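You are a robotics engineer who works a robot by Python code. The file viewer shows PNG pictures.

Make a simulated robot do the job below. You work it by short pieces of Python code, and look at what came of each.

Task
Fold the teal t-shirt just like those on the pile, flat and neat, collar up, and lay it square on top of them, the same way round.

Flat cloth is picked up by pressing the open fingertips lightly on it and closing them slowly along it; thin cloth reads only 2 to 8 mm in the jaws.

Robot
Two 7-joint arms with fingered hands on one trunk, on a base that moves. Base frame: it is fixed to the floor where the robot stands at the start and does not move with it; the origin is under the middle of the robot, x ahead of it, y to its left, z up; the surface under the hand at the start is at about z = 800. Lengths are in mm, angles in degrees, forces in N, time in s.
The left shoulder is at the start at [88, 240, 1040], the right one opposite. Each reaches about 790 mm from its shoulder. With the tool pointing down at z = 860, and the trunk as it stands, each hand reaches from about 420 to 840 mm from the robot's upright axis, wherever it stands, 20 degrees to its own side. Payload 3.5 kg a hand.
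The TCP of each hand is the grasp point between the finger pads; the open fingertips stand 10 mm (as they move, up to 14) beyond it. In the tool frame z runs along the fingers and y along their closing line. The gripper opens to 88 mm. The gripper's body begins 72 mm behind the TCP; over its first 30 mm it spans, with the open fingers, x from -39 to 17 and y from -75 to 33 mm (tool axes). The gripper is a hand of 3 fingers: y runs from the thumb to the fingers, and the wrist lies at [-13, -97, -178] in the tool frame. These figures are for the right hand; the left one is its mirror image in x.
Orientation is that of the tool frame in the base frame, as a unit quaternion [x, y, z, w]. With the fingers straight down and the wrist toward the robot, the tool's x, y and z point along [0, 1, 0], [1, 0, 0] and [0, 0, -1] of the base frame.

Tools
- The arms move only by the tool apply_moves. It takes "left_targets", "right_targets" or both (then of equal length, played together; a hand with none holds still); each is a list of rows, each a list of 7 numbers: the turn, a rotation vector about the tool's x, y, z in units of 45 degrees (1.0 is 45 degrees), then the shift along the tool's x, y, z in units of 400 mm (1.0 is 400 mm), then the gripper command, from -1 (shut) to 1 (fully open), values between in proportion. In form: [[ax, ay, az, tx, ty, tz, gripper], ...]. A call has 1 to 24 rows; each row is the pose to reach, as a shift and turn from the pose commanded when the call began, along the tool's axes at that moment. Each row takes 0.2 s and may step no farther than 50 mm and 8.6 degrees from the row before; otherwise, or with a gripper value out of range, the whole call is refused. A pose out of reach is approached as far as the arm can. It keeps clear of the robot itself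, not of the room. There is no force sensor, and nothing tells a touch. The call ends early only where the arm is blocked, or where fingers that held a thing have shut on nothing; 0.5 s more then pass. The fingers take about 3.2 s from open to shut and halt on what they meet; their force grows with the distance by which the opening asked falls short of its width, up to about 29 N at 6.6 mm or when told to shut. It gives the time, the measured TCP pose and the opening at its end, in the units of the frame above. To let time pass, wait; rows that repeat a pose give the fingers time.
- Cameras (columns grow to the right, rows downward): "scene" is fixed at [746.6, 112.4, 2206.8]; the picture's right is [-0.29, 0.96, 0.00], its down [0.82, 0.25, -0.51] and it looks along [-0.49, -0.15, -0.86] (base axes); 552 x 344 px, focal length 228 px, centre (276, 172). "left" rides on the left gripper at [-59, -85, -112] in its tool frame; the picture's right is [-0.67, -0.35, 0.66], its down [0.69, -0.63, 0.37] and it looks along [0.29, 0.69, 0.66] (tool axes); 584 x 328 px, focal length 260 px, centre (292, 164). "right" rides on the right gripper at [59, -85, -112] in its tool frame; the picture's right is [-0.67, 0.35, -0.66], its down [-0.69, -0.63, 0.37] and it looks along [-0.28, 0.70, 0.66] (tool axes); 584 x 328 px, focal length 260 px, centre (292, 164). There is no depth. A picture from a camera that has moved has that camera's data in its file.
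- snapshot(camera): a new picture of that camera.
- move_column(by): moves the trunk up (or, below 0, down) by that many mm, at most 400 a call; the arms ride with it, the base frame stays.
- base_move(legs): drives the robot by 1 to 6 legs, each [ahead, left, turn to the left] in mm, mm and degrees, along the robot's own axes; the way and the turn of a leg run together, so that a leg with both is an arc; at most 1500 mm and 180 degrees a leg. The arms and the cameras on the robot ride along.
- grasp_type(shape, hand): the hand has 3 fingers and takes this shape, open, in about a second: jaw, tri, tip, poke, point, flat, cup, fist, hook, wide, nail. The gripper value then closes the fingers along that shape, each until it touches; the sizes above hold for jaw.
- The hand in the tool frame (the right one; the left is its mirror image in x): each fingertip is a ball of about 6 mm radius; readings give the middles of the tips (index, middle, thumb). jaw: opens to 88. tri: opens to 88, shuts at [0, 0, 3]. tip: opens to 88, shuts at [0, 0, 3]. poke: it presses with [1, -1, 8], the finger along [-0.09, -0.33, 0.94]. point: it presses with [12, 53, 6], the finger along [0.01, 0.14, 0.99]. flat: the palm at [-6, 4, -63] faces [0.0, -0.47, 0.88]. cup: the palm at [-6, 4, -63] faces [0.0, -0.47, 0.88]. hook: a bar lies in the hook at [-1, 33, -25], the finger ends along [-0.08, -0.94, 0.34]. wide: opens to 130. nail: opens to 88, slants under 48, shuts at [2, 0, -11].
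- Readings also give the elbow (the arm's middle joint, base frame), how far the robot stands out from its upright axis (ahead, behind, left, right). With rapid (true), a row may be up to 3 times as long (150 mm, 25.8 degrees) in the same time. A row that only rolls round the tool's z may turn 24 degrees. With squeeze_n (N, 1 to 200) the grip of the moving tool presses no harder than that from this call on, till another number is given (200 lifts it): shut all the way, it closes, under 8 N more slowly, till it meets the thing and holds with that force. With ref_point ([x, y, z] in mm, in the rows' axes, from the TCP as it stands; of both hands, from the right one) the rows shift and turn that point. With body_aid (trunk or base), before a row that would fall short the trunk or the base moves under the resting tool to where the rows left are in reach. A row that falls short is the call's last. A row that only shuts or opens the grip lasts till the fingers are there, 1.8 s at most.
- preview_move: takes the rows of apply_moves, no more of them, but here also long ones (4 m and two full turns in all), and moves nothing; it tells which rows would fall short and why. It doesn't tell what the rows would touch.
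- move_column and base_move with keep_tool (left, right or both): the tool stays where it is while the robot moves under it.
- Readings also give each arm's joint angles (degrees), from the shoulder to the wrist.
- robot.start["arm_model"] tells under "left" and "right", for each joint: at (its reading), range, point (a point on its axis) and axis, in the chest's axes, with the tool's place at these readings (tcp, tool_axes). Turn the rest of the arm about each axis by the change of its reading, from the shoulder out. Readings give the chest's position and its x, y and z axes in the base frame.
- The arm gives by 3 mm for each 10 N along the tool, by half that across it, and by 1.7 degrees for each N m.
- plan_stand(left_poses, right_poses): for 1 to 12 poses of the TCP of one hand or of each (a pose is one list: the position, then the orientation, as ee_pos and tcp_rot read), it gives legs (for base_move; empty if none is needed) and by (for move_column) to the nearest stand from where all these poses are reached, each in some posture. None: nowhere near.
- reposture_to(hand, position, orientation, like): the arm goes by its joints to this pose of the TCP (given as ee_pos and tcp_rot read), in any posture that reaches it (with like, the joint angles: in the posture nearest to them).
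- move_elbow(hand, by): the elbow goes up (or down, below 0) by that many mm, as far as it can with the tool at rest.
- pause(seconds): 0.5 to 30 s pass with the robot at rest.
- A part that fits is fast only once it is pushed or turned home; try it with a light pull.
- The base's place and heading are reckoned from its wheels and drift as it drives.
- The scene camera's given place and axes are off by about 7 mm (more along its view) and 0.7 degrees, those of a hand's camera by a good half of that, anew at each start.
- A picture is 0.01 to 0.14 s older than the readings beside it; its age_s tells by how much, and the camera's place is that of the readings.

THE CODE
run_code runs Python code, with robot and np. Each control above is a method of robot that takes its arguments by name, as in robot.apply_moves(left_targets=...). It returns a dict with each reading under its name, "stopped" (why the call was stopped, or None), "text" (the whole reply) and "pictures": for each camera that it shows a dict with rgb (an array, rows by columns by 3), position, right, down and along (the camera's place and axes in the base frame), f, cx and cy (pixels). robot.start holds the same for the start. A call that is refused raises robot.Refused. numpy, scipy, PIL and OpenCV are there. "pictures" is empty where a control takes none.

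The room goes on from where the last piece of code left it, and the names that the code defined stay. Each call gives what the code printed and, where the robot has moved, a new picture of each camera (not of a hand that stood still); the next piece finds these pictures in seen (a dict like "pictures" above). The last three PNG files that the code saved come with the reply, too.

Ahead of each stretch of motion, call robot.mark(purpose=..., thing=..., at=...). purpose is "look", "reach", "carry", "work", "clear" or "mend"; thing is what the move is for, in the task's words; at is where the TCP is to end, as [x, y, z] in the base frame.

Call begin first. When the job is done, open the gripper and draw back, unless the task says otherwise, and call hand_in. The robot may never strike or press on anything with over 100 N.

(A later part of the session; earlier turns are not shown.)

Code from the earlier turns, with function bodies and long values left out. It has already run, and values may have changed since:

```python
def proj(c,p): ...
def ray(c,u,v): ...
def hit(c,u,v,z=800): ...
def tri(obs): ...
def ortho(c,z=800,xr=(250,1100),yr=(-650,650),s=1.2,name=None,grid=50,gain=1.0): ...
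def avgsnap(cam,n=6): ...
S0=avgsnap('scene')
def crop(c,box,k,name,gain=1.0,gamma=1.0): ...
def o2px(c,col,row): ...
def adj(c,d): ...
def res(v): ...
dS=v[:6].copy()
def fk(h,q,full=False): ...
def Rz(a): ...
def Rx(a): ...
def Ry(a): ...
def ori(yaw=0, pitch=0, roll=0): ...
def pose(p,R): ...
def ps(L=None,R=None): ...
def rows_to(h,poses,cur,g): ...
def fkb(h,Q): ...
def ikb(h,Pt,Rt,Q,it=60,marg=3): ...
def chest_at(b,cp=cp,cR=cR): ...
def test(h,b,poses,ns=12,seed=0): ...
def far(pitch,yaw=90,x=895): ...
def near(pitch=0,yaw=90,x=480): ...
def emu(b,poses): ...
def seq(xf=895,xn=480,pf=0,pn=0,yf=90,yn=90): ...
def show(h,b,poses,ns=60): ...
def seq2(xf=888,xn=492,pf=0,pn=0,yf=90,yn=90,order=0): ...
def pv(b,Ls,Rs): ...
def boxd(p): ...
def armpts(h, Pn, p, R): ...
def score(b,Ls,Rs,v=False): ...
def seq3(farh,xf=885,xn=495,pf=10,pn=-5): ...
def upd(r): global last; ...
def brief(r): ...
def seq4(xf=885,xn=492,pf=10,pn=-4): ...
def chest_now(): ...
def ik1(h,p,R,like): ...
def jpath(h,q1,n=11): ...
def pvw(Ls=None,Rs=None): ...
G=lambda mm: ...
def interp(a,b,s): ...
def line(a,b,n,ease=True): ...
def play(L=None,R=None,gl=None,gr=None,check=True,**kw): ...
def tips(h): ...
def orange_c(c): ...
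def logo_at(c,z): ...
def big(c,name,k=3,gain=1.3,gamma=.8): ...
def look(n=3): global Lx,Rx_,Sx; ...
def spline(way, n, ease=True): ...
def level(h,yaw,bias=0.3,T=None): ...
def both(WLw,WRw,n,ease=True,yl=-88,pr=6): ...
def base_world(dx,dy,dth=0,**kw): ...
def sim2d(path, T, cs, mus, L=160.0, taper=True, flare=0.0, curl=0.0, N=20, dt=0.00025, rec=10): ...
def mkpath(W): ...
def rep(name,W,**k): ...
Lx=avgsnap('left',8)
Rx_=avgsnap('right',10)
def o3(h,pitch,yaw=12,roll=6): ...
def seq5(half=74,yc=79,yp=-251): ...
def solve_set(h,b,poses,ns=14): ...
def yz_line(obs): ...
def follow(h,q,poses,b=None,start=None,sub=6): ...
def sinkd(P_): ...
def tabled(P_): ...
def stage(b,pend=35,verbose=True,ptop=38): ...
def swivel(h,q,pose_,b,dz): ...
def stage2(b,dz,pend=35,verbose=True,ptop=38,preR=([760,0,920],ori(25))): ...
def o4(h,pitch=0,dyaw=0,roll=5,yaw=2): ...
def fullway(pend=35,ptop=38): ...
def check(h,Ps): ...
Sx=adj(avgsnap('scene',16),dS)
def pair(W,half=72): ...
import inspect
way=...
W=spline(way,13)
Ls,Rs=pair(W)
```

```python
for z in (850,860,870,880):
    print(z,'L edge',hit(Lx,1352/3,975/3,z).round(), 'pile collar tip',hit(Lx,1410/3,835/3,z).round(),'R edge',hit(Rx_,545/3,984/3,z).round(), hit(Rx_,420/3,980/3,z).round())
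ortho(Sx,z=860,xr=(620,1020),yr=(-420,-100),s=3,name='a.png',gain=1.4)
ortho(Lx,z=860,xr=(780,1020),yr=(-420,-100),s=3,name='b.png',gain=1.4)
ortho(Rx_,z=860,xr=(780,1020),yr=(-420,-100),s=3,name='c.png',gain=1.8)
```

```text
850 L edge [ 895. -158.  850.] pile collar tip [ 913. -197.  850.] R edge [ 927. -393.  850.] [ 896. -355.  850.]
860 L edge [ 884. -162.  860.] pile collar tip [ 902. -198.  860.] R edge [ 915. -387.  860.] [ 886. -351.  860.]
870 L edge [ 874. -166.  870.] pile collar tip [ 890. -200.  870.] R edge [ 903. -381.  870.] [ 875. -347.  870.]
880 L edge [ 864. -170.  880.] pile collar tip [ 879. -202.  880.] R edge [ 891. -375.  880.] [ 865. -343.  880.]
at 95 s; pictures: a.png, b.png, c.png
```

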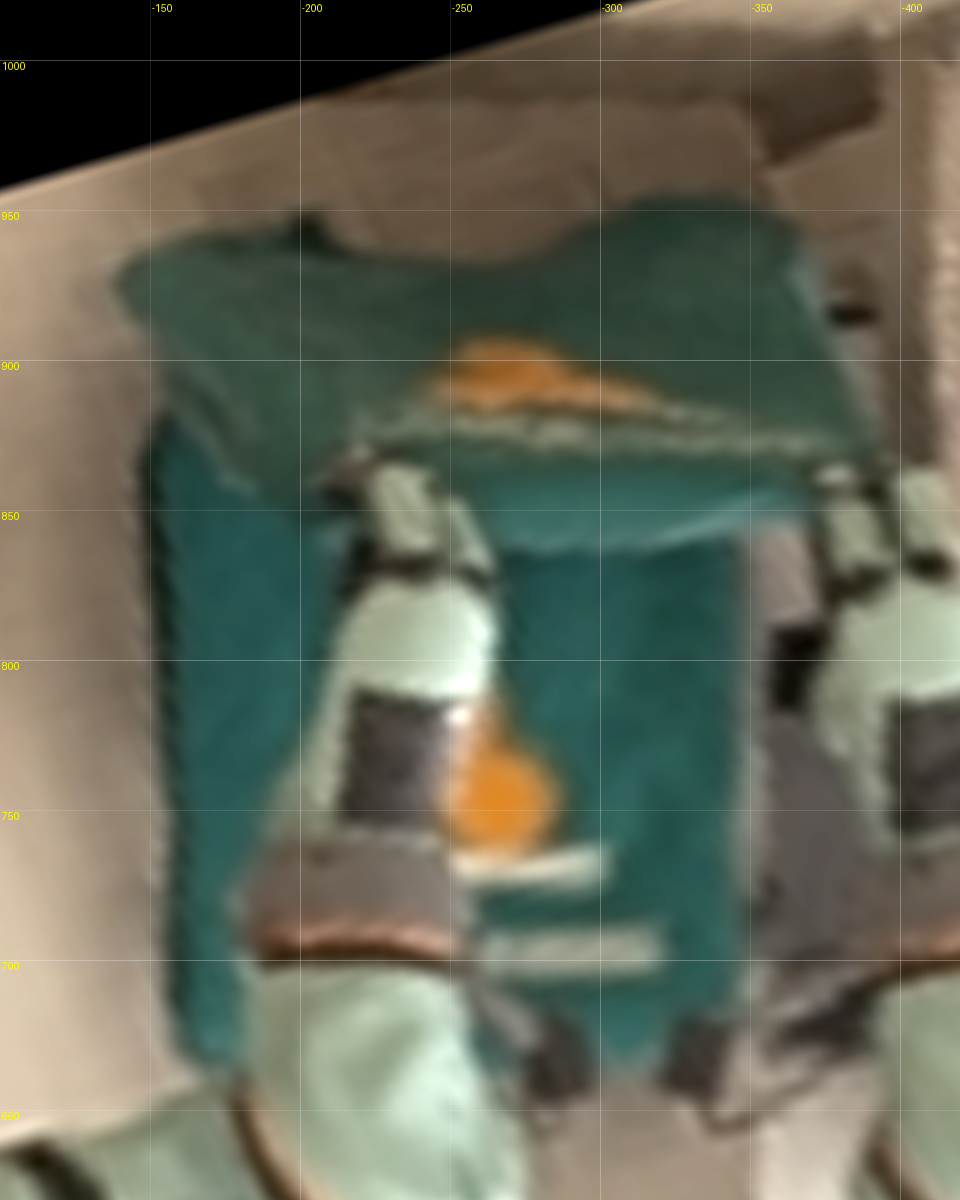

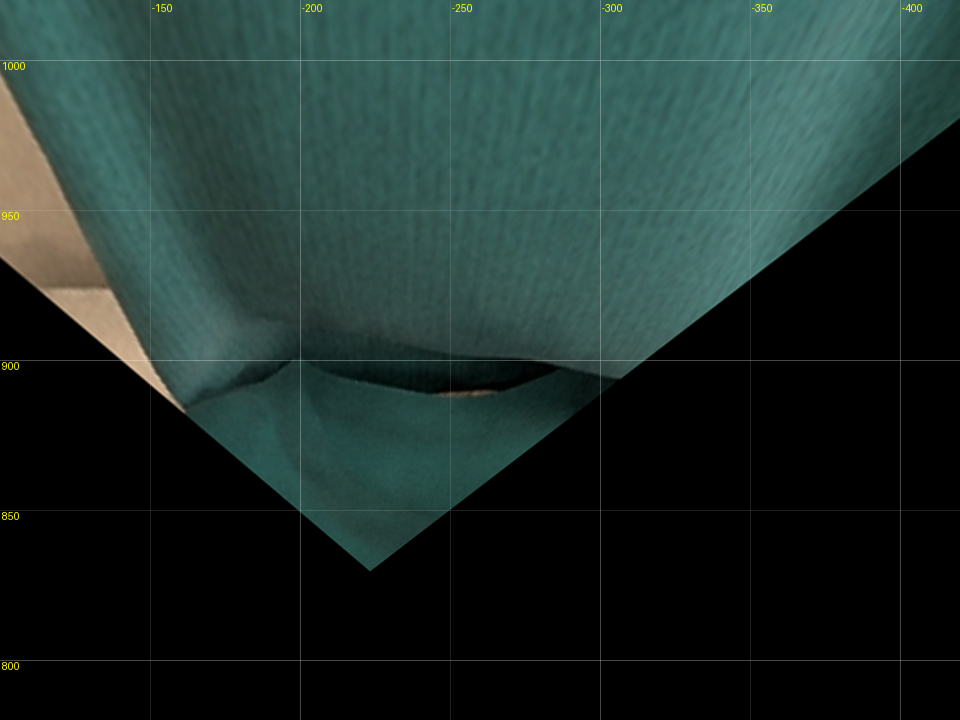

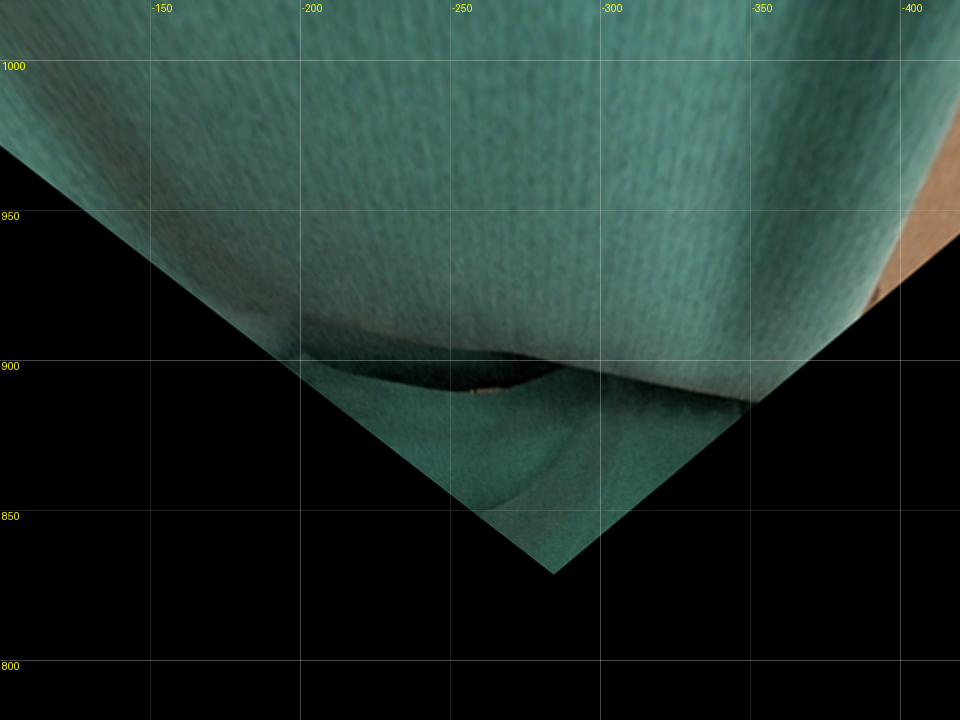

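```python
W2=W[6:].copy(); W2[:,1]=np.linspace(-251,-250,len(W2))
Ls,Rs=pair(W2)
r=play(Ls,Rs)
look(4)
ortho(Sx,z=875,xr=(600,1000),yr=(-420,-100),s=3,name='a.png',gain=1.4)
```

```text
t 97.8 stopped None base [115.3, -97.3, -4.7] chest [167.3, -102.2, 1046.8]
left [690.9, -178.5, 892.8] gap 5.2 q [109.5, 31.8, -93.8, 109.5, 57.5, -113.3, 148.2] elbow [547.0, 117.0, 1085.0] tips [[-4.5, 10.4, 3.1], [8.0, 8.4, 3.3], [-3.0, -2.9, -0.8]]
right [692.3, -322.2, 891.9] gap 2.2 q [70.2, 72.9, -60.9, 127.6, 27.3, -71.2, 103.8] elbow [364.0, -595.0, 1014.0] tips [[4.8, 12.3, 4.6], [-11.1, 6.4, 3.8], [3.6, -1.9, 0.1]]
left dev [-1.1 -0.5  0.8] [ 0.1 -0.2 -0.2]
right dev [ 0.3 -0.2 -0.1] [-0.  -0.1  0.1]
at 98 s; pictures: scene, right, left, b.png, c.png, a.png
```

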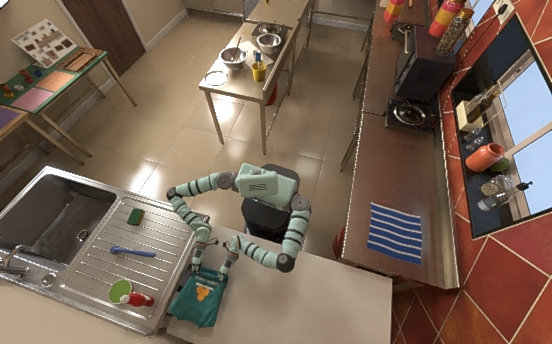

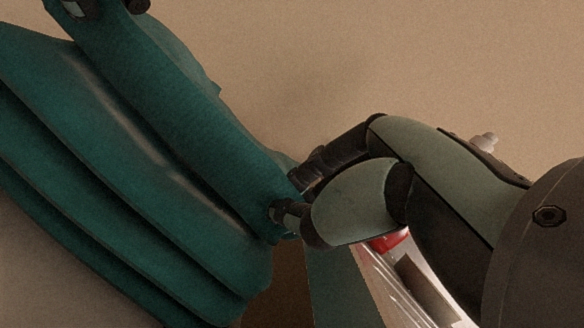

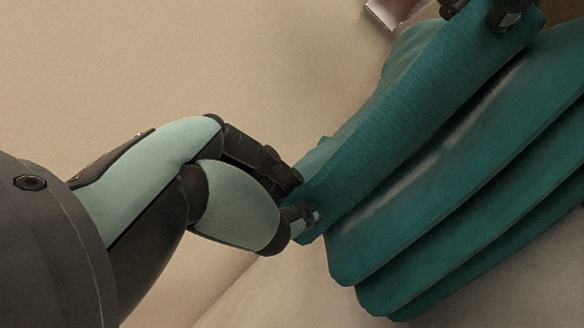

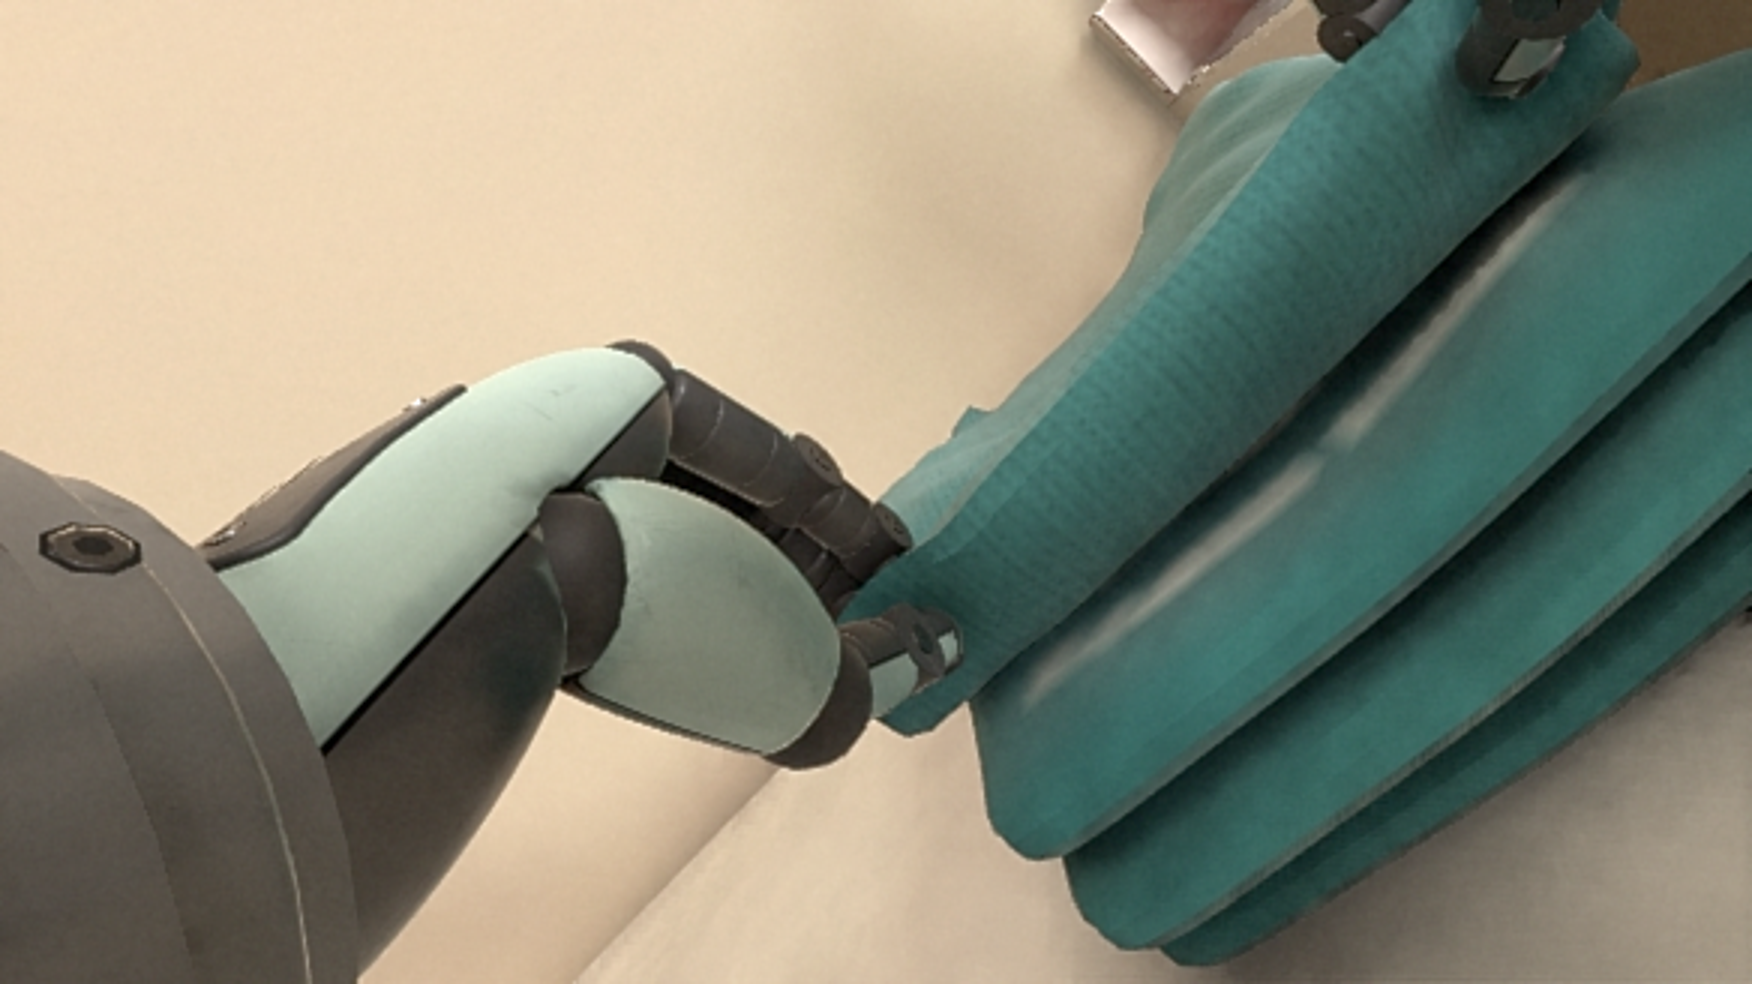

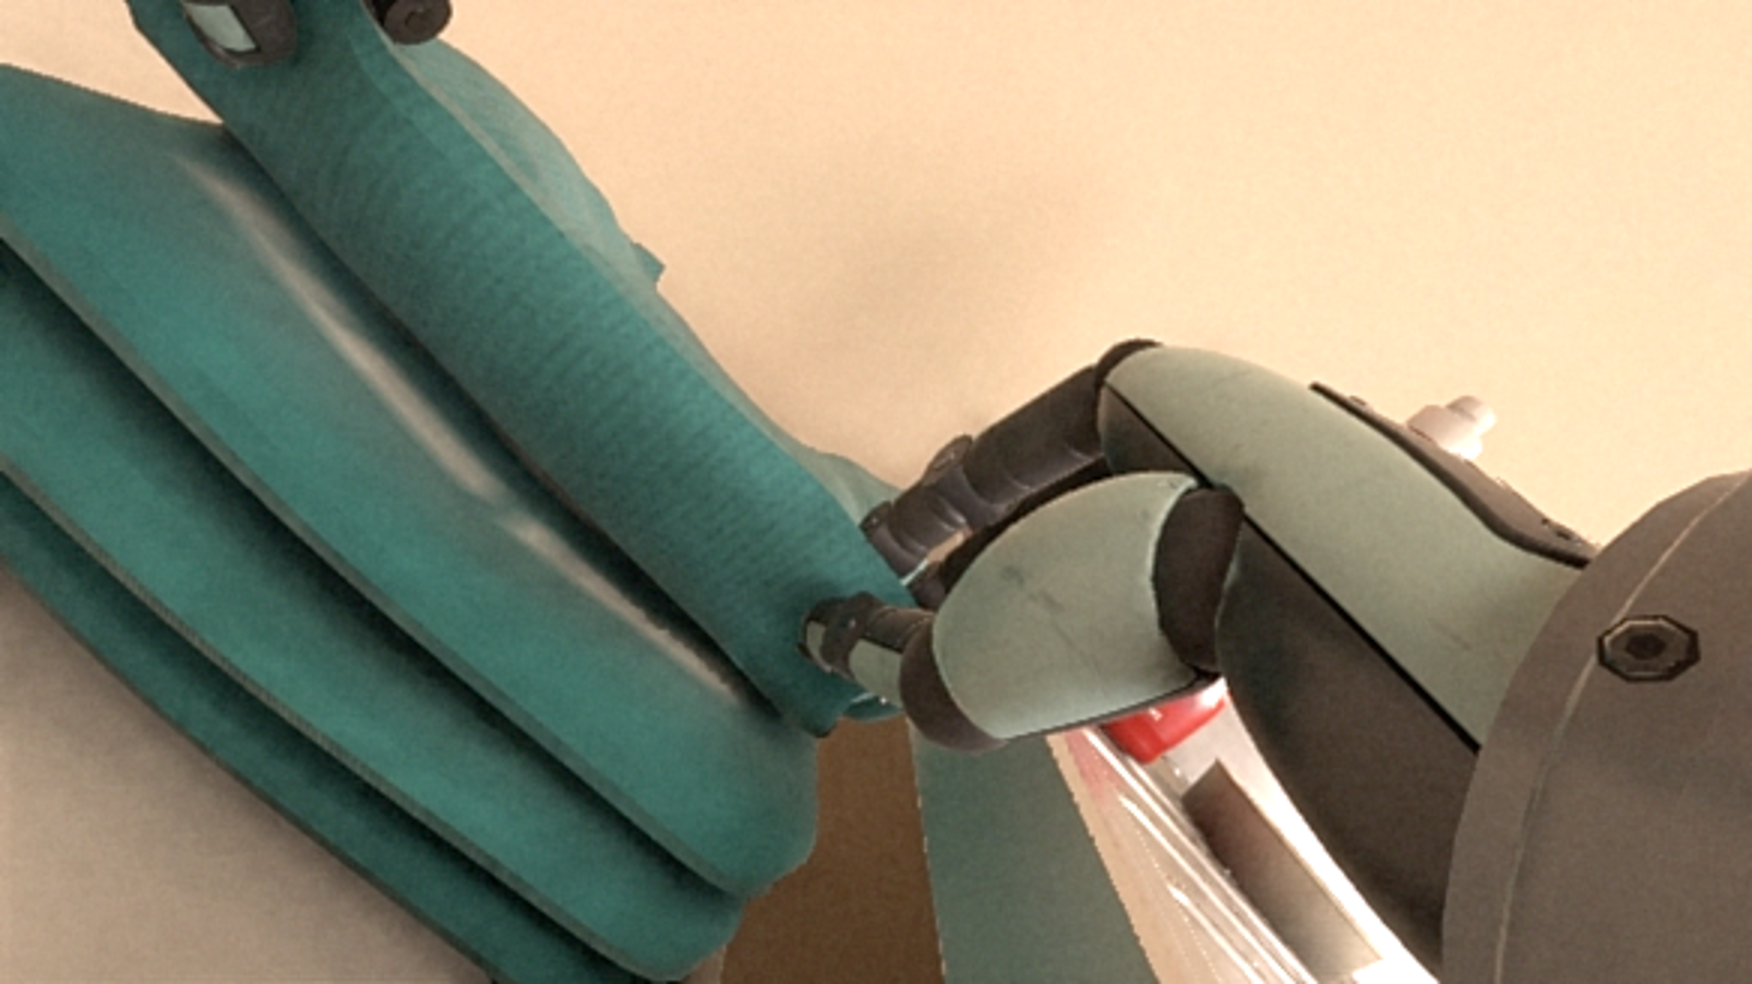

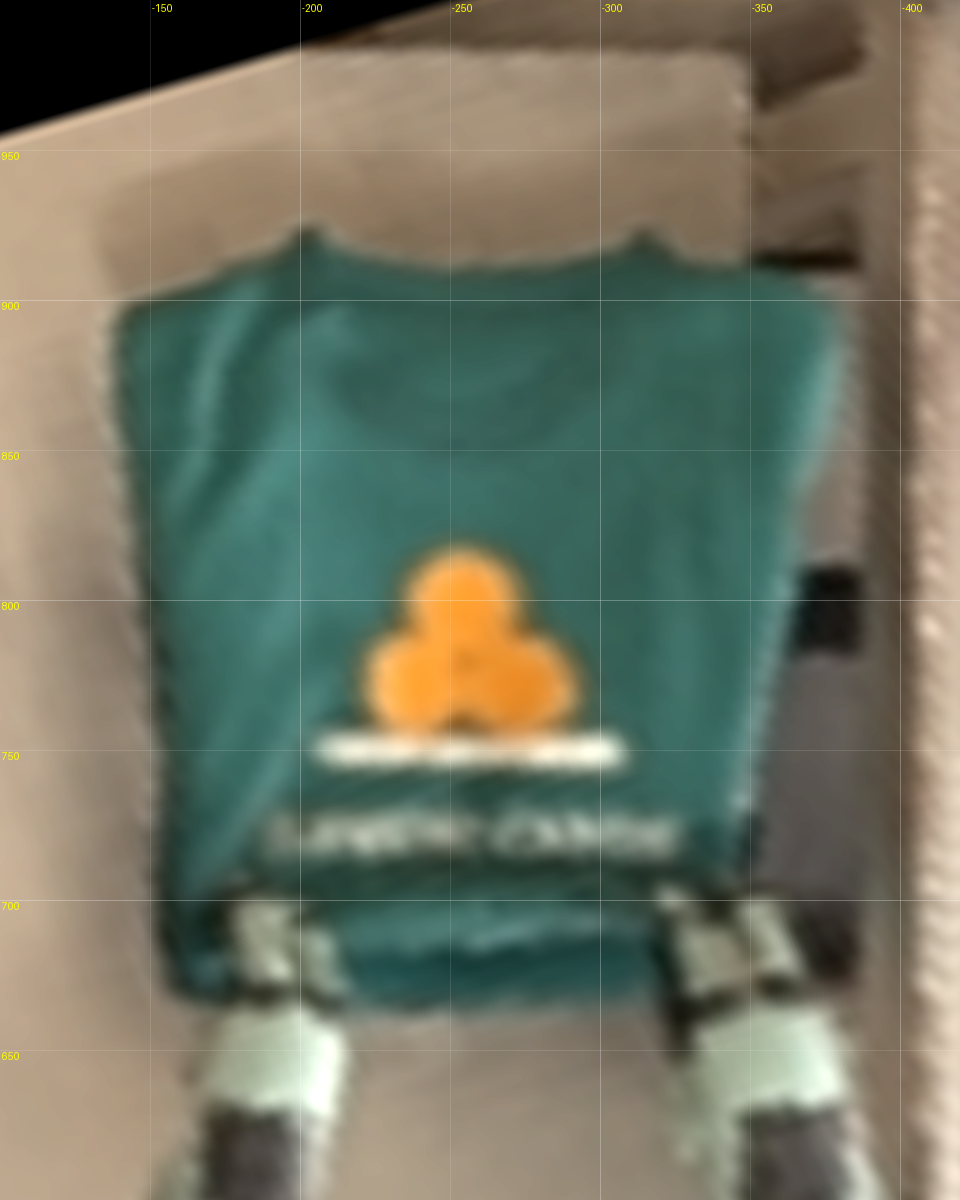

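```python
Sx=adj(avgsnap('scene',10),dS); SA,LA,RA=Sx,Lx,Rx_
def s_uv(x,y,z=875): return proj(Sx,np.array([[x,y,z]],float))[0][0]
# left collar tip
print(Lx['position'],Rx_['position'])
try:
    print('tip L/R',tri([(Lx,970/3,406/3),(Rx_,663/3,268/3)]))
except Exception as e: print(e)
def ray_z(c,u,v,xs):
    d=ray(c,u,v); return [ (c['position']+d*(x-c['position'][0])/d[0]).round() for x in xs]
print('L cam silhouettes')
for p in [(1330,58),(1270,62),(1220,85),(1180,135),(1145,215),(1120,280),(1040,365),(970,406),(930,455),(885,495)]: print(p,ray_z(Lx,p[0]/3,p[1]/3,[800,850,900,925]))
print('R cam silhouettes')
for p in [(440,42),(490,75),(560,145),(610,205),(640,243),(663,268),(700,345),(790,440),(830,455),(890,485)]: print(p,ray_z(Rx_,p[0]/3,p[1]/3,[800,850,900,925]))
ortho(Sx,z=885,xr=(620,960),yr=(-400,-100),s=3,name='a.png',gain=1.5)
```

```text
[ 552.7 -226.1  933.7] [ 553.1 -275.4  934. ]
tip L/R (array([ 896.64, -213.34,  882.1 ]), [0.8507776549452937, 0.8507776549452934])
L cam silhouettes
(1330, 58) [array([ 800., -357.,  887.]), array([ 850., -383.,  877.]), array([ 900., -410.,  868.]), array([ 925., -423.,  863.])]
(1270, 62) [array([ 800., -345.,  899.]), array([ 850., -369.,  892.]), array([ 900., -393.,  885.]), array([ 925., -405.,  881.])]
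(1220, 85) [array([ 800., -332.,  905.]), array([ 850., -353.,  899.]), array([ 900., -375.,  893.]), array([ 925., -385.,  891.])]
(1180, 135) [array([ 800., -315.,  904.]), array([ 850., -333.,  898.]), array([ 900., -351.,  892.]), array([ 925., -360.,  889.])]
(1145, 215) [array([ 800., -293.,  896.]), array([ 850., -307.,  888.]), array([ 900., -320.,  880.]), array([ 925., -327.,  877.])]
(1120, 280) [array([ 800., -275.,  888.]), array([ 850., -285.,  879.]), array([ 900., -295.,  869.]), array([ 925., -300.,  865.])]
(1040, 365) [array([ 800., -241.,  888.]), array([ 850., -244.,  879.]), array([ 900., -247.,  870.]), array([ 925., -248.,  865.])]
(970, 406) [array([ 800., -217.,  896.]), array([ 850., -215.,  888.]), array([ 900., -213.,  881.]), array([ 925., -212.,  877.])]
(930, 455) [array([ 800., -197.,  895.]), array([ 850., -191.,  887.]), array([ 900., -185.,  879.]), array([ 925., -182.,  875.])]
(885, 495) [array([ 800., -177.,  897.]), array([ 850., -167.,  890.]), array([ 900., -157.,  882.]), array([ 925., -152.,  878.])]
R cam silhouettes
(440, 42) [array([ 800., -146.,  894.]), array([ 850., -120.,  885.]), array([900., -94., 877.]), array([925., -81., 873.])]
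(490, 75) [array([ 800., -161.,  898.]), array([ 850., -138.,  891.]), array([ 900., -115.,  883.]), array([ 925., -103.,  880.])]
(560, 145) [array([ 800., -187.,  899.]), array([ 850., -169.,  892.]), array([ 900., -151.,  885.]), array([ 925., -142.,  882.])]
(610, 205) [array([ 800., -208.,  898.]), array([ 850., -194.,  891.]), array([ 900., -180.,  884.]), array([ 925., -174.,  880.])]
(640, 243) [array([ 800., -221.,  897.]), array([ 850., -210.,  890.]), array([ 900., -199.,  882.]), array([ 925., -194.,  879.])]
(663, 268) [array([ 800., -231.,  897.]), array([ 850., -222.,  890.]), array([ 900., -213.,  882.]), array([ 925., -208.,  879.])]
(700, 345) [array([ 800., -255.,  890.]), array([ 850., -250.,  881.]), array([ 900., -246.,  872.]), array([ 925., -244.,  867.])]
(790, 440) [array([ 800., -295.,  890.]), array([ 850., -299.,  881.]), array([ 900., -303.,  873.]), array([ 925., -305.,  868.])]
(830, 455) [array([ 800., -307.,  897.]), array([ 850., -314.,  889.]), array([ 900., -320.,  881.]), array([ 925., -323.,  878.])]
(890, 485) [array([ 800., -327.,  905.]), array([ 850., -338.,  899.]), array([ 900., -349.,  893.]), array([ 925., -354.,  890.])]
at 98 s; pictures: a.png
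```

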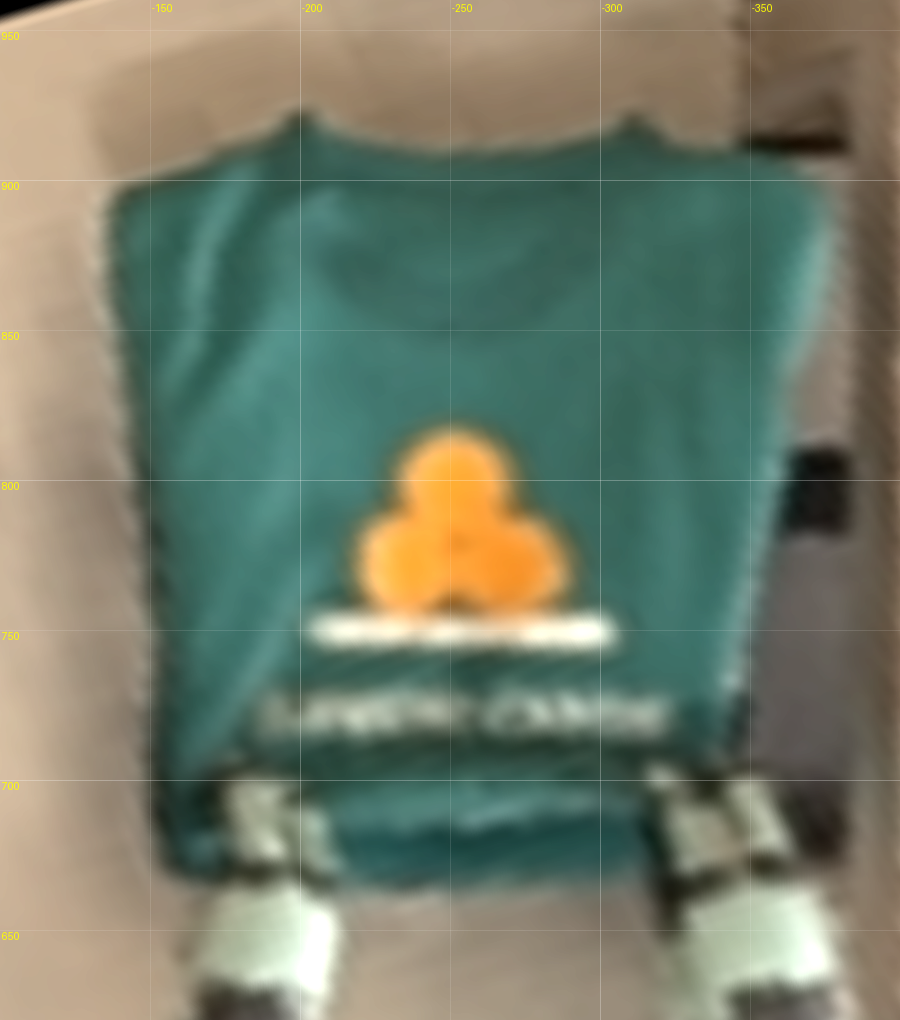

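```python
ortho(adj(S0,dS),z=802,xr=(380,1000),yr=(-400,560),s=1.5,name='a.png',gain=1.3)
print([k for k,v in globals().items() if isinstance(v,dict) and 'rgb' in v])
import shutil,sys,os
print(shutil.which('gcc'),shutil.which('cc'),os.cpu_count(),sys.version)
try:
    import numba; print(numba.__version__)
except Exception as e: print(e)
```

```text
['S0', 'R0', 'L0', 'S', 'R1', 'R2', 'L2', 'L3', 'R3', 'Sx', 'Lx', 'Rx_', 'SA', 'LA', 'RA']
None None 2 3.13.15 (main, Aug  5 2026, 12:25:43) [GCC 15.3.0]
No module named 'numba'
at 98 s; pictures: a.png
```

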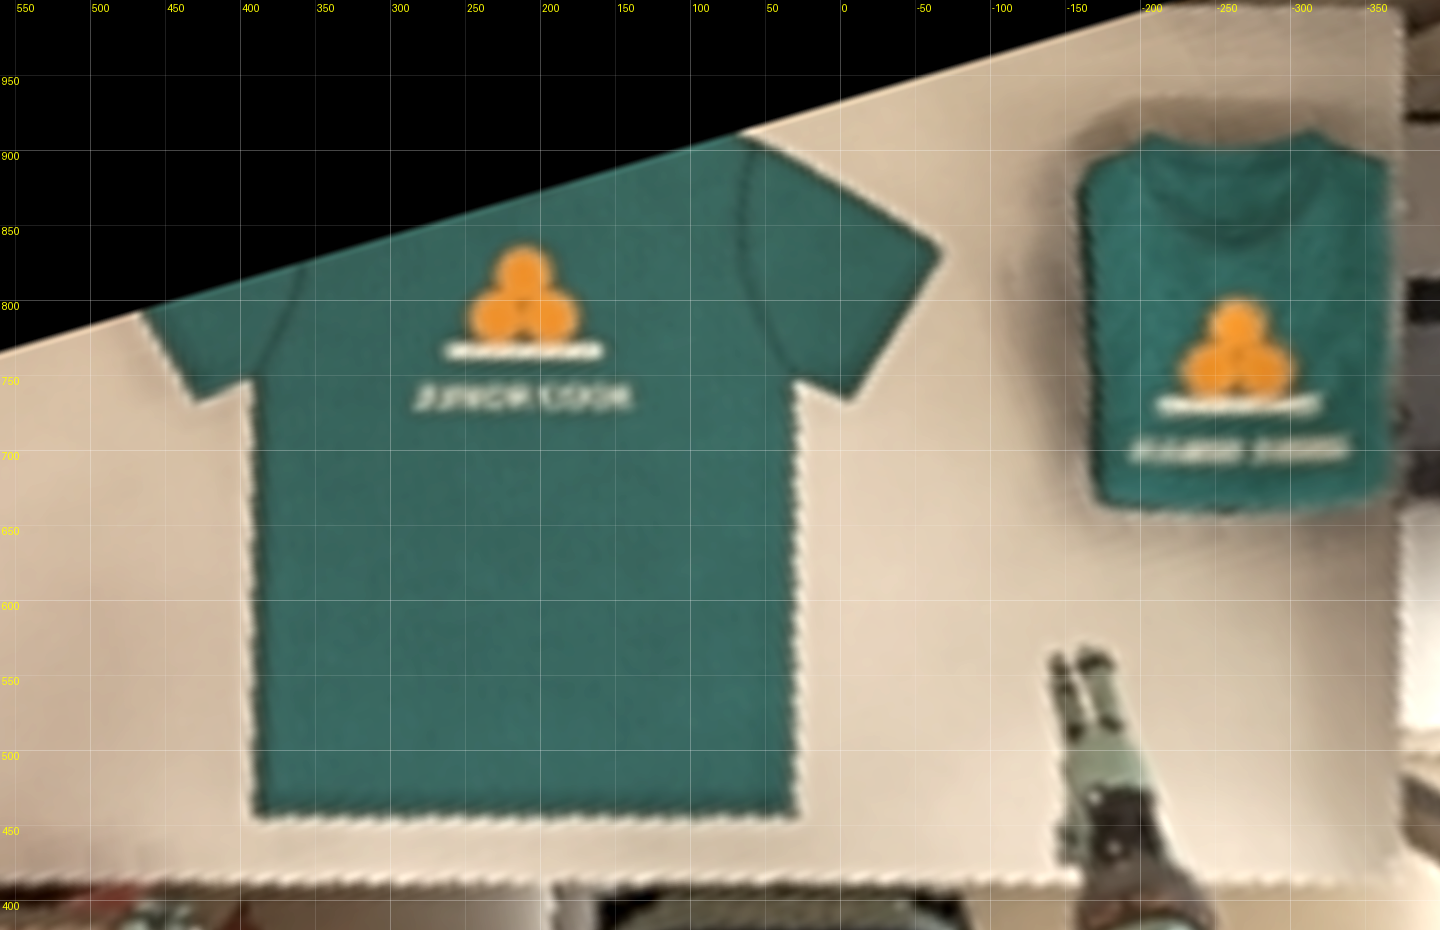

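```python
import numpy as np, scipy.sparse as sp, time, copy
from scipy.spatial import Delaunay, cKDTree
from PIL import Image, ImageDraw
import cv2
def mk_mesh(h=16):
    half=[(-380,0),(-380,181),(-88,181),(-102,218),(-5,280),(70,153),(108,55),(99,30),(96,0)]
    poly=half+[(u,-v) for u,v in half[-2:0:-1]]
    B=[]
    for a,b in zip(poly,poly[1:]+poly[:1]):
        a=np.array(a,float);b=np.array(b,float);n=max(1,int(round(np.linalg.norm(b-a)/h)))
        B+=[a+(b-a)*i/n for i in range(n)]
    B=np.array(B); cnt=np.array(poly,'f4').reshape(-1,1,2)
    I=[]
    for j in range(-25,26):
        for i in range(-30,12):
            p=((i+.5*(j%2))*h,j*h*.866)
            if cv2.pointPolygonTest(cnt,p,True)>.55*h: I.append(p)
    U=np.vstack([B,I]); T=Delaunay(U).simplices
    c=U[T].mean(1); T=T[[cv2.pointPolygonTest(cnt,tuple(map(float,p)),True)>.5 for p in c]]
    for it in range(8):
        E=np.vstack([T[:,[0,1]],T[:,[1,2]],T[:,[2,0]]]);E=np.unique(np.sort(E,1),axis=0)
        A=sp.coo_matrix((np.ones(2*len(E)),(np.r_[E[:,0],E[:,1]],np.r_[E[:,1],E[:,0]]))).tocsr()
        V=A@U/np.asarray(A.sum(1)); U[len(B):]=V[len(B):]
    return U,T
class Cloth:
    def __init__(s,h=16,c=25,th=3.5,mu=.6,mug=.5,dt=4e-4):
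        s.U,s.T=mk_mesh(h); U,T=s.U,s.T; s.h=h; s.th=th; s.mu=mu; s.mug=mug; s.dt=dt; n=s.n=len(U)
        cr=lambda a,b:a[...,0]*b[...,1]-a[...,1]*b[...,0]
        ar=cr(U[T[:,1]]-U[T[:,0]],U[T[:,2]]-U[T[:,0]])/2; T[ar<0]=T[ar<0][:,::-1]; ar=abs(ar)
        s.m=np.bincount(T.ravel(),np.repeat(ar/3,3),n); s.w=s.m.copy(); s.m=np.maximum(s.m,.75*np.median(s.m))
        d={}
        for t,(a,b,c_) in enumerate(T):
            for i,j,k in((a,b,c_),(b,c_,a),(c_,a,b)): d.setdefault((min(i,j),max(i,j)),[]).append((k,t))
        s.E=np.array(list(d)); s.L=np.linalg.norm(U[s.E[:,0]]-U[s.E[:,1]],axis=1); ne=len(s.E)
        s.D=sp.csr_matrix((np.r_[np.ones(ne),-np.ones(ne)],(np.r_[np.arange(ne),np.arange(ne)],np.r_[s.E[:,0],s.E[:,1]]))); s.DT=s.D.T.tocsr()
        cot=lambda a,b:(a@b)/abs(cr(a,b)); R=[];C=[];V=[];r=0
        for (i,j),o in d.items():
            if len(o)<2: continue
            (k,t1),(l,t2)=o; e0=U[j]-U[i];c01=cot(e0,U[k]-U[i]);c02=cot(e0,U[l]-U[i]);c03=cot(-e0,U[k]-U[j]);c04=cot(-e0,U[l]-U[j])
            K=np.array([c03+c04,c01+c02,-c01-c03,-c02-c04])/np.sqrt(ar[t1]+ar[t2]); R+=[r]*4;C+=[i,j,k,l];V+=list(K);r+=1
        K=sp.csr_matrix((V,(R,C)),shape=(r,n)); Q=(K.T@K).tocsr()
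        z=.5*U[:,1]**2; s.Q0=Q*(ar.sum()/(z@(Q@z))); s.setc(c)
        s.ks=np.median(s.m)*.22/dt**2
        s.x=np.c_[U,np.zeros(n)]; s.v=np.zeros((n,3)); s.t=0; s.pins=[]; s.box=None; s.mem={}
        bE=np.array([e for e,o in d.items() if len(o)==1]); s.bE=bE
        s.S=sp.vstack([sp.eye(n),sp.csr_matrix((np.full(2*len(bE),.5),(np.repeat(np.arange(len(bE)),2),bE.ravel())),shape=(len(bE),n))]).tocsr()
        s.SU=s.S@U; s.TU=U[T].mean(1); s.keys=np.zeros(0,int); s.sg=np.zeros(0); s.drag=1.5
    def setc(s,c): s.Q=s.Q0*(9810*c**3)
    def broad(s):
        P=s.S@s.x; c=s.x[s.T].mean(1)
        M=cKDTree(P).sparse_distance_matrix(cKDTree(c),.68*s.h+s.th+3.5,output_type='ndarray')
        i,t=M['i'],M['j']; k=np.linalg.norm(s.SU[i]-s.TU[t],axis=1)>1.35*s.h; s.ci,s.ct=i[k],t[k]
    def narrow(s):
        P=(s.S@s.x); X=s.x[s.T]; a=X[:,0];e1=X[:,1]-a;e2=X[:,2]-a; N=np.cross(e1,e2); A2=(N*N).sum(1)[:,None]
        g1=np.cross(e2,N)/A2; g2=np.cross(N,e1)/A2; N=N/np.sqrt(A2)
        i,t=s.ci,s.ct; r=P[i]-a[t]; b1=np.einsum('ij,ij->i',r,g1[t]); b2=np.einsum('ij,ij->i',r,g2[t]); b0=1-b1-b2
        k=np.minimum(np.minimum(b0,b1),b2)>-.1
        i,t,r=i[k],t[k],r[k]; b=np.c_[b0[k],b1[k],b2[k]]; d=np.einsum('ij,ij->i',r,N[t])
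        k=abs(d)<s.th+2; i,t,b,d=i[k],t[k],b[k],d[k]
        sg=np.sign(d); m=len(i)
        Cm=s.S[i]-sp.csr_matrix((b.ravel(),(np.repeat(np.arange(m),3),s.T[t].ravel())),shape=(m,s.n))
        s.C=Cm.tocsr(); s.CT=Cm.T.tocsr(); s.N=N[t]*sg[:,None]
    def ground(s,x):
        d=x[:,2].copy(); N=np.zeros_like(x); N[:,2]=1
        if s.box is not None:
            c,hf,r=s.box; q=abs(x-c)-(hf-r); qp=np.maximum(q,0); l=np.sqrt((qp*qp).sum(1))+1e-9; db=l-r; k=db<d
            d[k]=db[k]; N[k]=(qp*np.sign(x-c)/l[:,None])[k]
        return d-s.th/2,N
    def pin(s,idx): s.pins.append([np.array(idx),s.x[idx].copy()])
    def run(s,T,fn=None):
        dt=s.dt; ns=int(T/dt); m=s.m[:,None]; m0=np.median(s.m); kc=m0*.03/dt**2; dot=lambda a,b:np.einsum('ij,ij->i',a,b)
        for it in range(ns):
            if it%30==0: s.broad()
            if it%6==0: s.narrow()
            x,v=s.x,s.v
            e=s.D@x; l=np.sqrt(dot(e,e)); e/=l[:,None]; st=l-s.L
            f=-(s.DT@(e*(s.ks*(np.where(st>0,st,.25*st)+.6*dt*dot(s.D@v,e)))[:,None]))-s.Q@(x+v*.002)
            f[:,2]-=9810*s.w; f-=s.drag*m*v
            if len(s.N):
                pen=s.th-dot(s.C@x,s.N); rv=s.C@v; vn=dot(rv,s.N)
                fn_=np.maximum(kc*(pen-1.5*dt*vn),0)*(pen>0); vt=rv-vn[:,None]*s.N; sp_=np.sqrt(dot(vt,vt))+1e-9
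                f+=s.CT@(s.N*fn_[:,None]-vt*np.minimum(s.mu*fn_/sp_,.09*m0/dt)[:,None])
            v+=dt*f/m
            d,N=s.ground(x); vn=dot(v,N); j=np.maximum(-np.where(d<0,.2*d,d)/dt-vn,0); vt=v-vn[:,None]*N; sp_=np.sqrt(dot(vt,vt))+1e-9
            v+=N*j[:,None]-vt*np.minimum(s.mug*j/sp_,1)[:,None]
            if fn:
                for (idx,p0),tg in zip(s.pins,fn((it+1)/ns,s)): v[idx]=(tg-x[idx])/dt
            x+=dt*v
        s.t+=T
    def snap(s): return (s.x.copy(),s.v.copy())
    def load(s,st): s.x=st[0].copy(); s.v=st[1].copy(); s.pins=[]
def render(s,x=None,view='top',ctr=(0,0,0),sc=1.3,size=(400,400)):
    x=(s.x if x is None else x)-np.array(ctr)
    R={'top':np.array([[0,-1,0],[-1,0,0],[0,0,1.]]),'bot':np.array([[0,-1,0],[-1,0,0],[0,0,-1.]]),'far':np.array([[0,1,0],[.25,0,-.97],[.97,0,.25]]),'side':np.array([[-1,0,0],[0,.2,-.98],[0,.98,.2]])}[view]
    p=x@R.T; X=p[s.T]; N=np.cross(x[s.T[:,1]]-x[s.T[:,0]],x[s.T[:,2]]-x[s.T[:,0]]); N/=np.linalg.norm(N,axis=1)[:,None]
    fr=N@R[2]>0; sh=.35+.65*abs(N@(R[2]*.85+R[0]*.4+R[1]*.3)); I=Image.new('RGB',size,(230,220,200)); D=ImageDraw.Draw(I)
    for t in np.argsort(X[:,:,2].mean(1)):
        col=np.array((60,170,150) if fr[t] else (170,130,60))*(1 if abs(s.TU[t,1])<181 else np.array([1.3,.8,1.2]))*sh[t]
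        D.polygon([(size[0]/2+q[0]*sc,size[1]/2+q[1]*sc) for q in X[t]],fill=tuple(int(min(255,k)) for k in col))
    if view in('top','bot') and s.box is not None:
        c,hf,r=s.box; a=(c-hf-ctr)@R.T; b=(c+hf-ctr)@R.T
        D.rectangle([size[0]/2+min(a[0],b[0])*sc,size[1]/2+min(a[1],b[1])*sc,size[0]/2+max(a[0],b[0])*sc,size[1]/2+max(a[1],b[1])*sc],outline=(255,0,0))
    return I
def sheet(ims,name,cols=4):
    w,h=ims[0].size; I=Image.new('RGB',(w*cols,h*((len(ims)+cols-1)//cols)))
    for k,i in enumerate(ims): I.paste(i,(w*(k%cols),h*(k//cols)))
    I.save(name)
def init_fold(s,hw=93):
    U=s.U; x=np.zeros((s.n,3)); H=22
    for k,(u,v) in enumerate(U):
        sg=np.sign(v); a=abs(v); r=(H-(2 if sg>0 else 8))/2; v0=hw-r
        if a<=v0: y,z=a,H
        elif a<=v0+np.pi*r: th=(a-v0)/r; y,z=v0+r*np.sin(th),H-r+r*np.cos(th)
        else: y,z=v0-(a-v0-np.pi*r),H-2*r
        x[k]=(u,sg*y,z)
    s.x=x; s.v[:]=0
cl=Cloth(c=20); print(cl.n,len(cl.T)); init_fold(cl,91)
t0=time.time(); cl.drag=20; cl.run(.4); print(time.time()-t0, np.ptp(cl.x,axis=0), abs(cl.v).max())
sheet([render(cl,view=v,ctr=(-140,0,0),sc=.78) for v in('top','bot','far','side')],'a.png')
```

```text
903 1688
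0.6492860317230225 [487.63 191.19  12.06] 13.94811556654286
at 98 s; pictures: a.png
```

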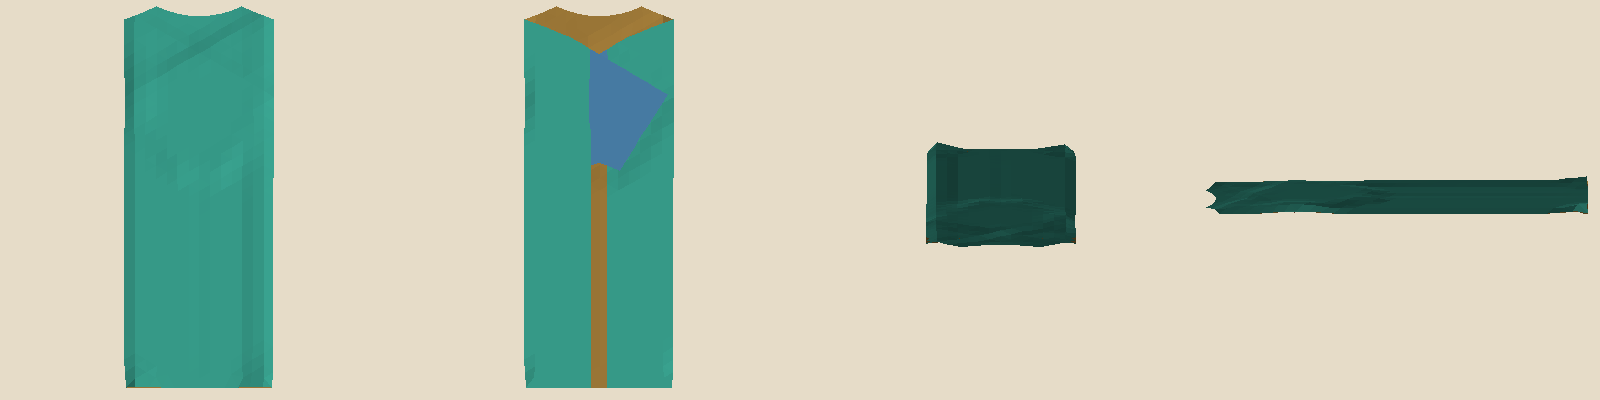

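```python
from scipy.interpolate import PchipInterpolator
BOX=(np.array([-22,0,23.]),np.array([118,96,35.]),10.)
def pathfn(way_list):
    # way_list: per pin, list of offsets (from pin start)
    Fs=[]
    for w in way_list:
        w=np.array(w,float); Fs.append(w)
    d=np.r_[0,np.cumsum(np.max([np.linalg.norm(np.diff(w,axis=0),axis=1) for w in Fs],axis=0)+1e-3)]; Fs=[PchipInterpolator(d/d[-1],w) for w in Fs]
    ss=np.linspace(0,1,2001); ee=.3*ss+.7*(3*ss**2-2*ss**3); tabs=[F(ee) for F in Fs]
    def fn(a,s):
        k=a*2000; i=min(int(k),1999); f=k-i
        return [p0+tb[i]*(1-f)+tb[i+1]*f for (idx,p0),tb in zip(s.pins,tabs)]
    return fn
def mv(s,T,*ways):
    s.run(T,pathfn([[(0,0,0)]+list(w) for w in ways]))
    for p in s.pins: p[1]=s.x[p[0]].copy()
def hold(s,T): s.run(T,lambda a,s:[p[1] for p in s.pins])
def stats(s,x=None):
    x=s.x if x is None else x; o=[]
    for a,b in((-150,-90),(-90,-30),(-30,30),(30,130)):
        k=(x[:,0]>a)&(x[:,0]<=b); o.append((int(x[k,1].max()),int(x[k,1].min())) if k.any() else None)
    return 'x %d..%d'%(x[:,0].min(),x[:,0].max())+' y '+str(o)+' W %d'%np.ptp(x[:,1])+' zmax %d z95 %d'%(x[:,2].max()-58,np.percentile(x[:,2],95)-58)
def make_state(c,mu=.6,hw=89,h=16):
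    s=Cloth(c=c,mu=mu,h=h); init_fold(s,hw); s.drag=20; s.run(.4); s.drag=3; w0=np.ptp(s.x[:,1]); z0=s.x[:,2].max()
    for sg in(1,-1): s.pin(np.where((abs(s.x[:,0]+145)<8.5)&(abs(s.x[:,1]-sg*72)<14))[0])
    w=[(0,0,150),(0,0,330)]; mv(s,1.5,w,w); hold(s,.4)
    s.x[:,0]+=145+122; s.x[:,2]-=10
    for p in s.pins: p[1]=s.x[p[0]].copy()
    s.box=BOX; hang=s.x.copy()
    w=[(8,0,-55),(-62,0,-97),(-157,0,-182),(-250,0,-243)]; mv(s,2.2,w,w); hold(s,.2); s.pins=[]; s.run(.5)
    print(c,mu,'strip',round(w0),round(z0),stats(s)); return s,hang
ims=[]; SIM={}
t0=time.time()
for c in(18,25,32):
    s,hang=make_state(c); SIM[c]=(s,s.snap())
    ims+=[render(s,hang,'far',ctr=(122,0,200))]+[render(s,view=v,ctr=(-20,0,60)) for v in('top','bot','far')]
print(time.time()-t0); sheet(ims,'a.png')
```

```text
18 0.6 strip 184 17 x -140..107 y [(104, -102), (117, -118), (123, -132), (123, -144)] W 267 zmax 36 z95 24
25 0.6 strip 183 18 x -142..120 y [(99, -117), (108, -144), (117, -160), (121, -157)] W 281 zmax 31 z95 25
32 0.6 strip 183 24 x -149..123 y [(141, -137), (164, -163), (159, -158), (159, -157)] W 327 zmax 36 z95 27
27.688148975372314
at 98 s; pictures: a.png
```

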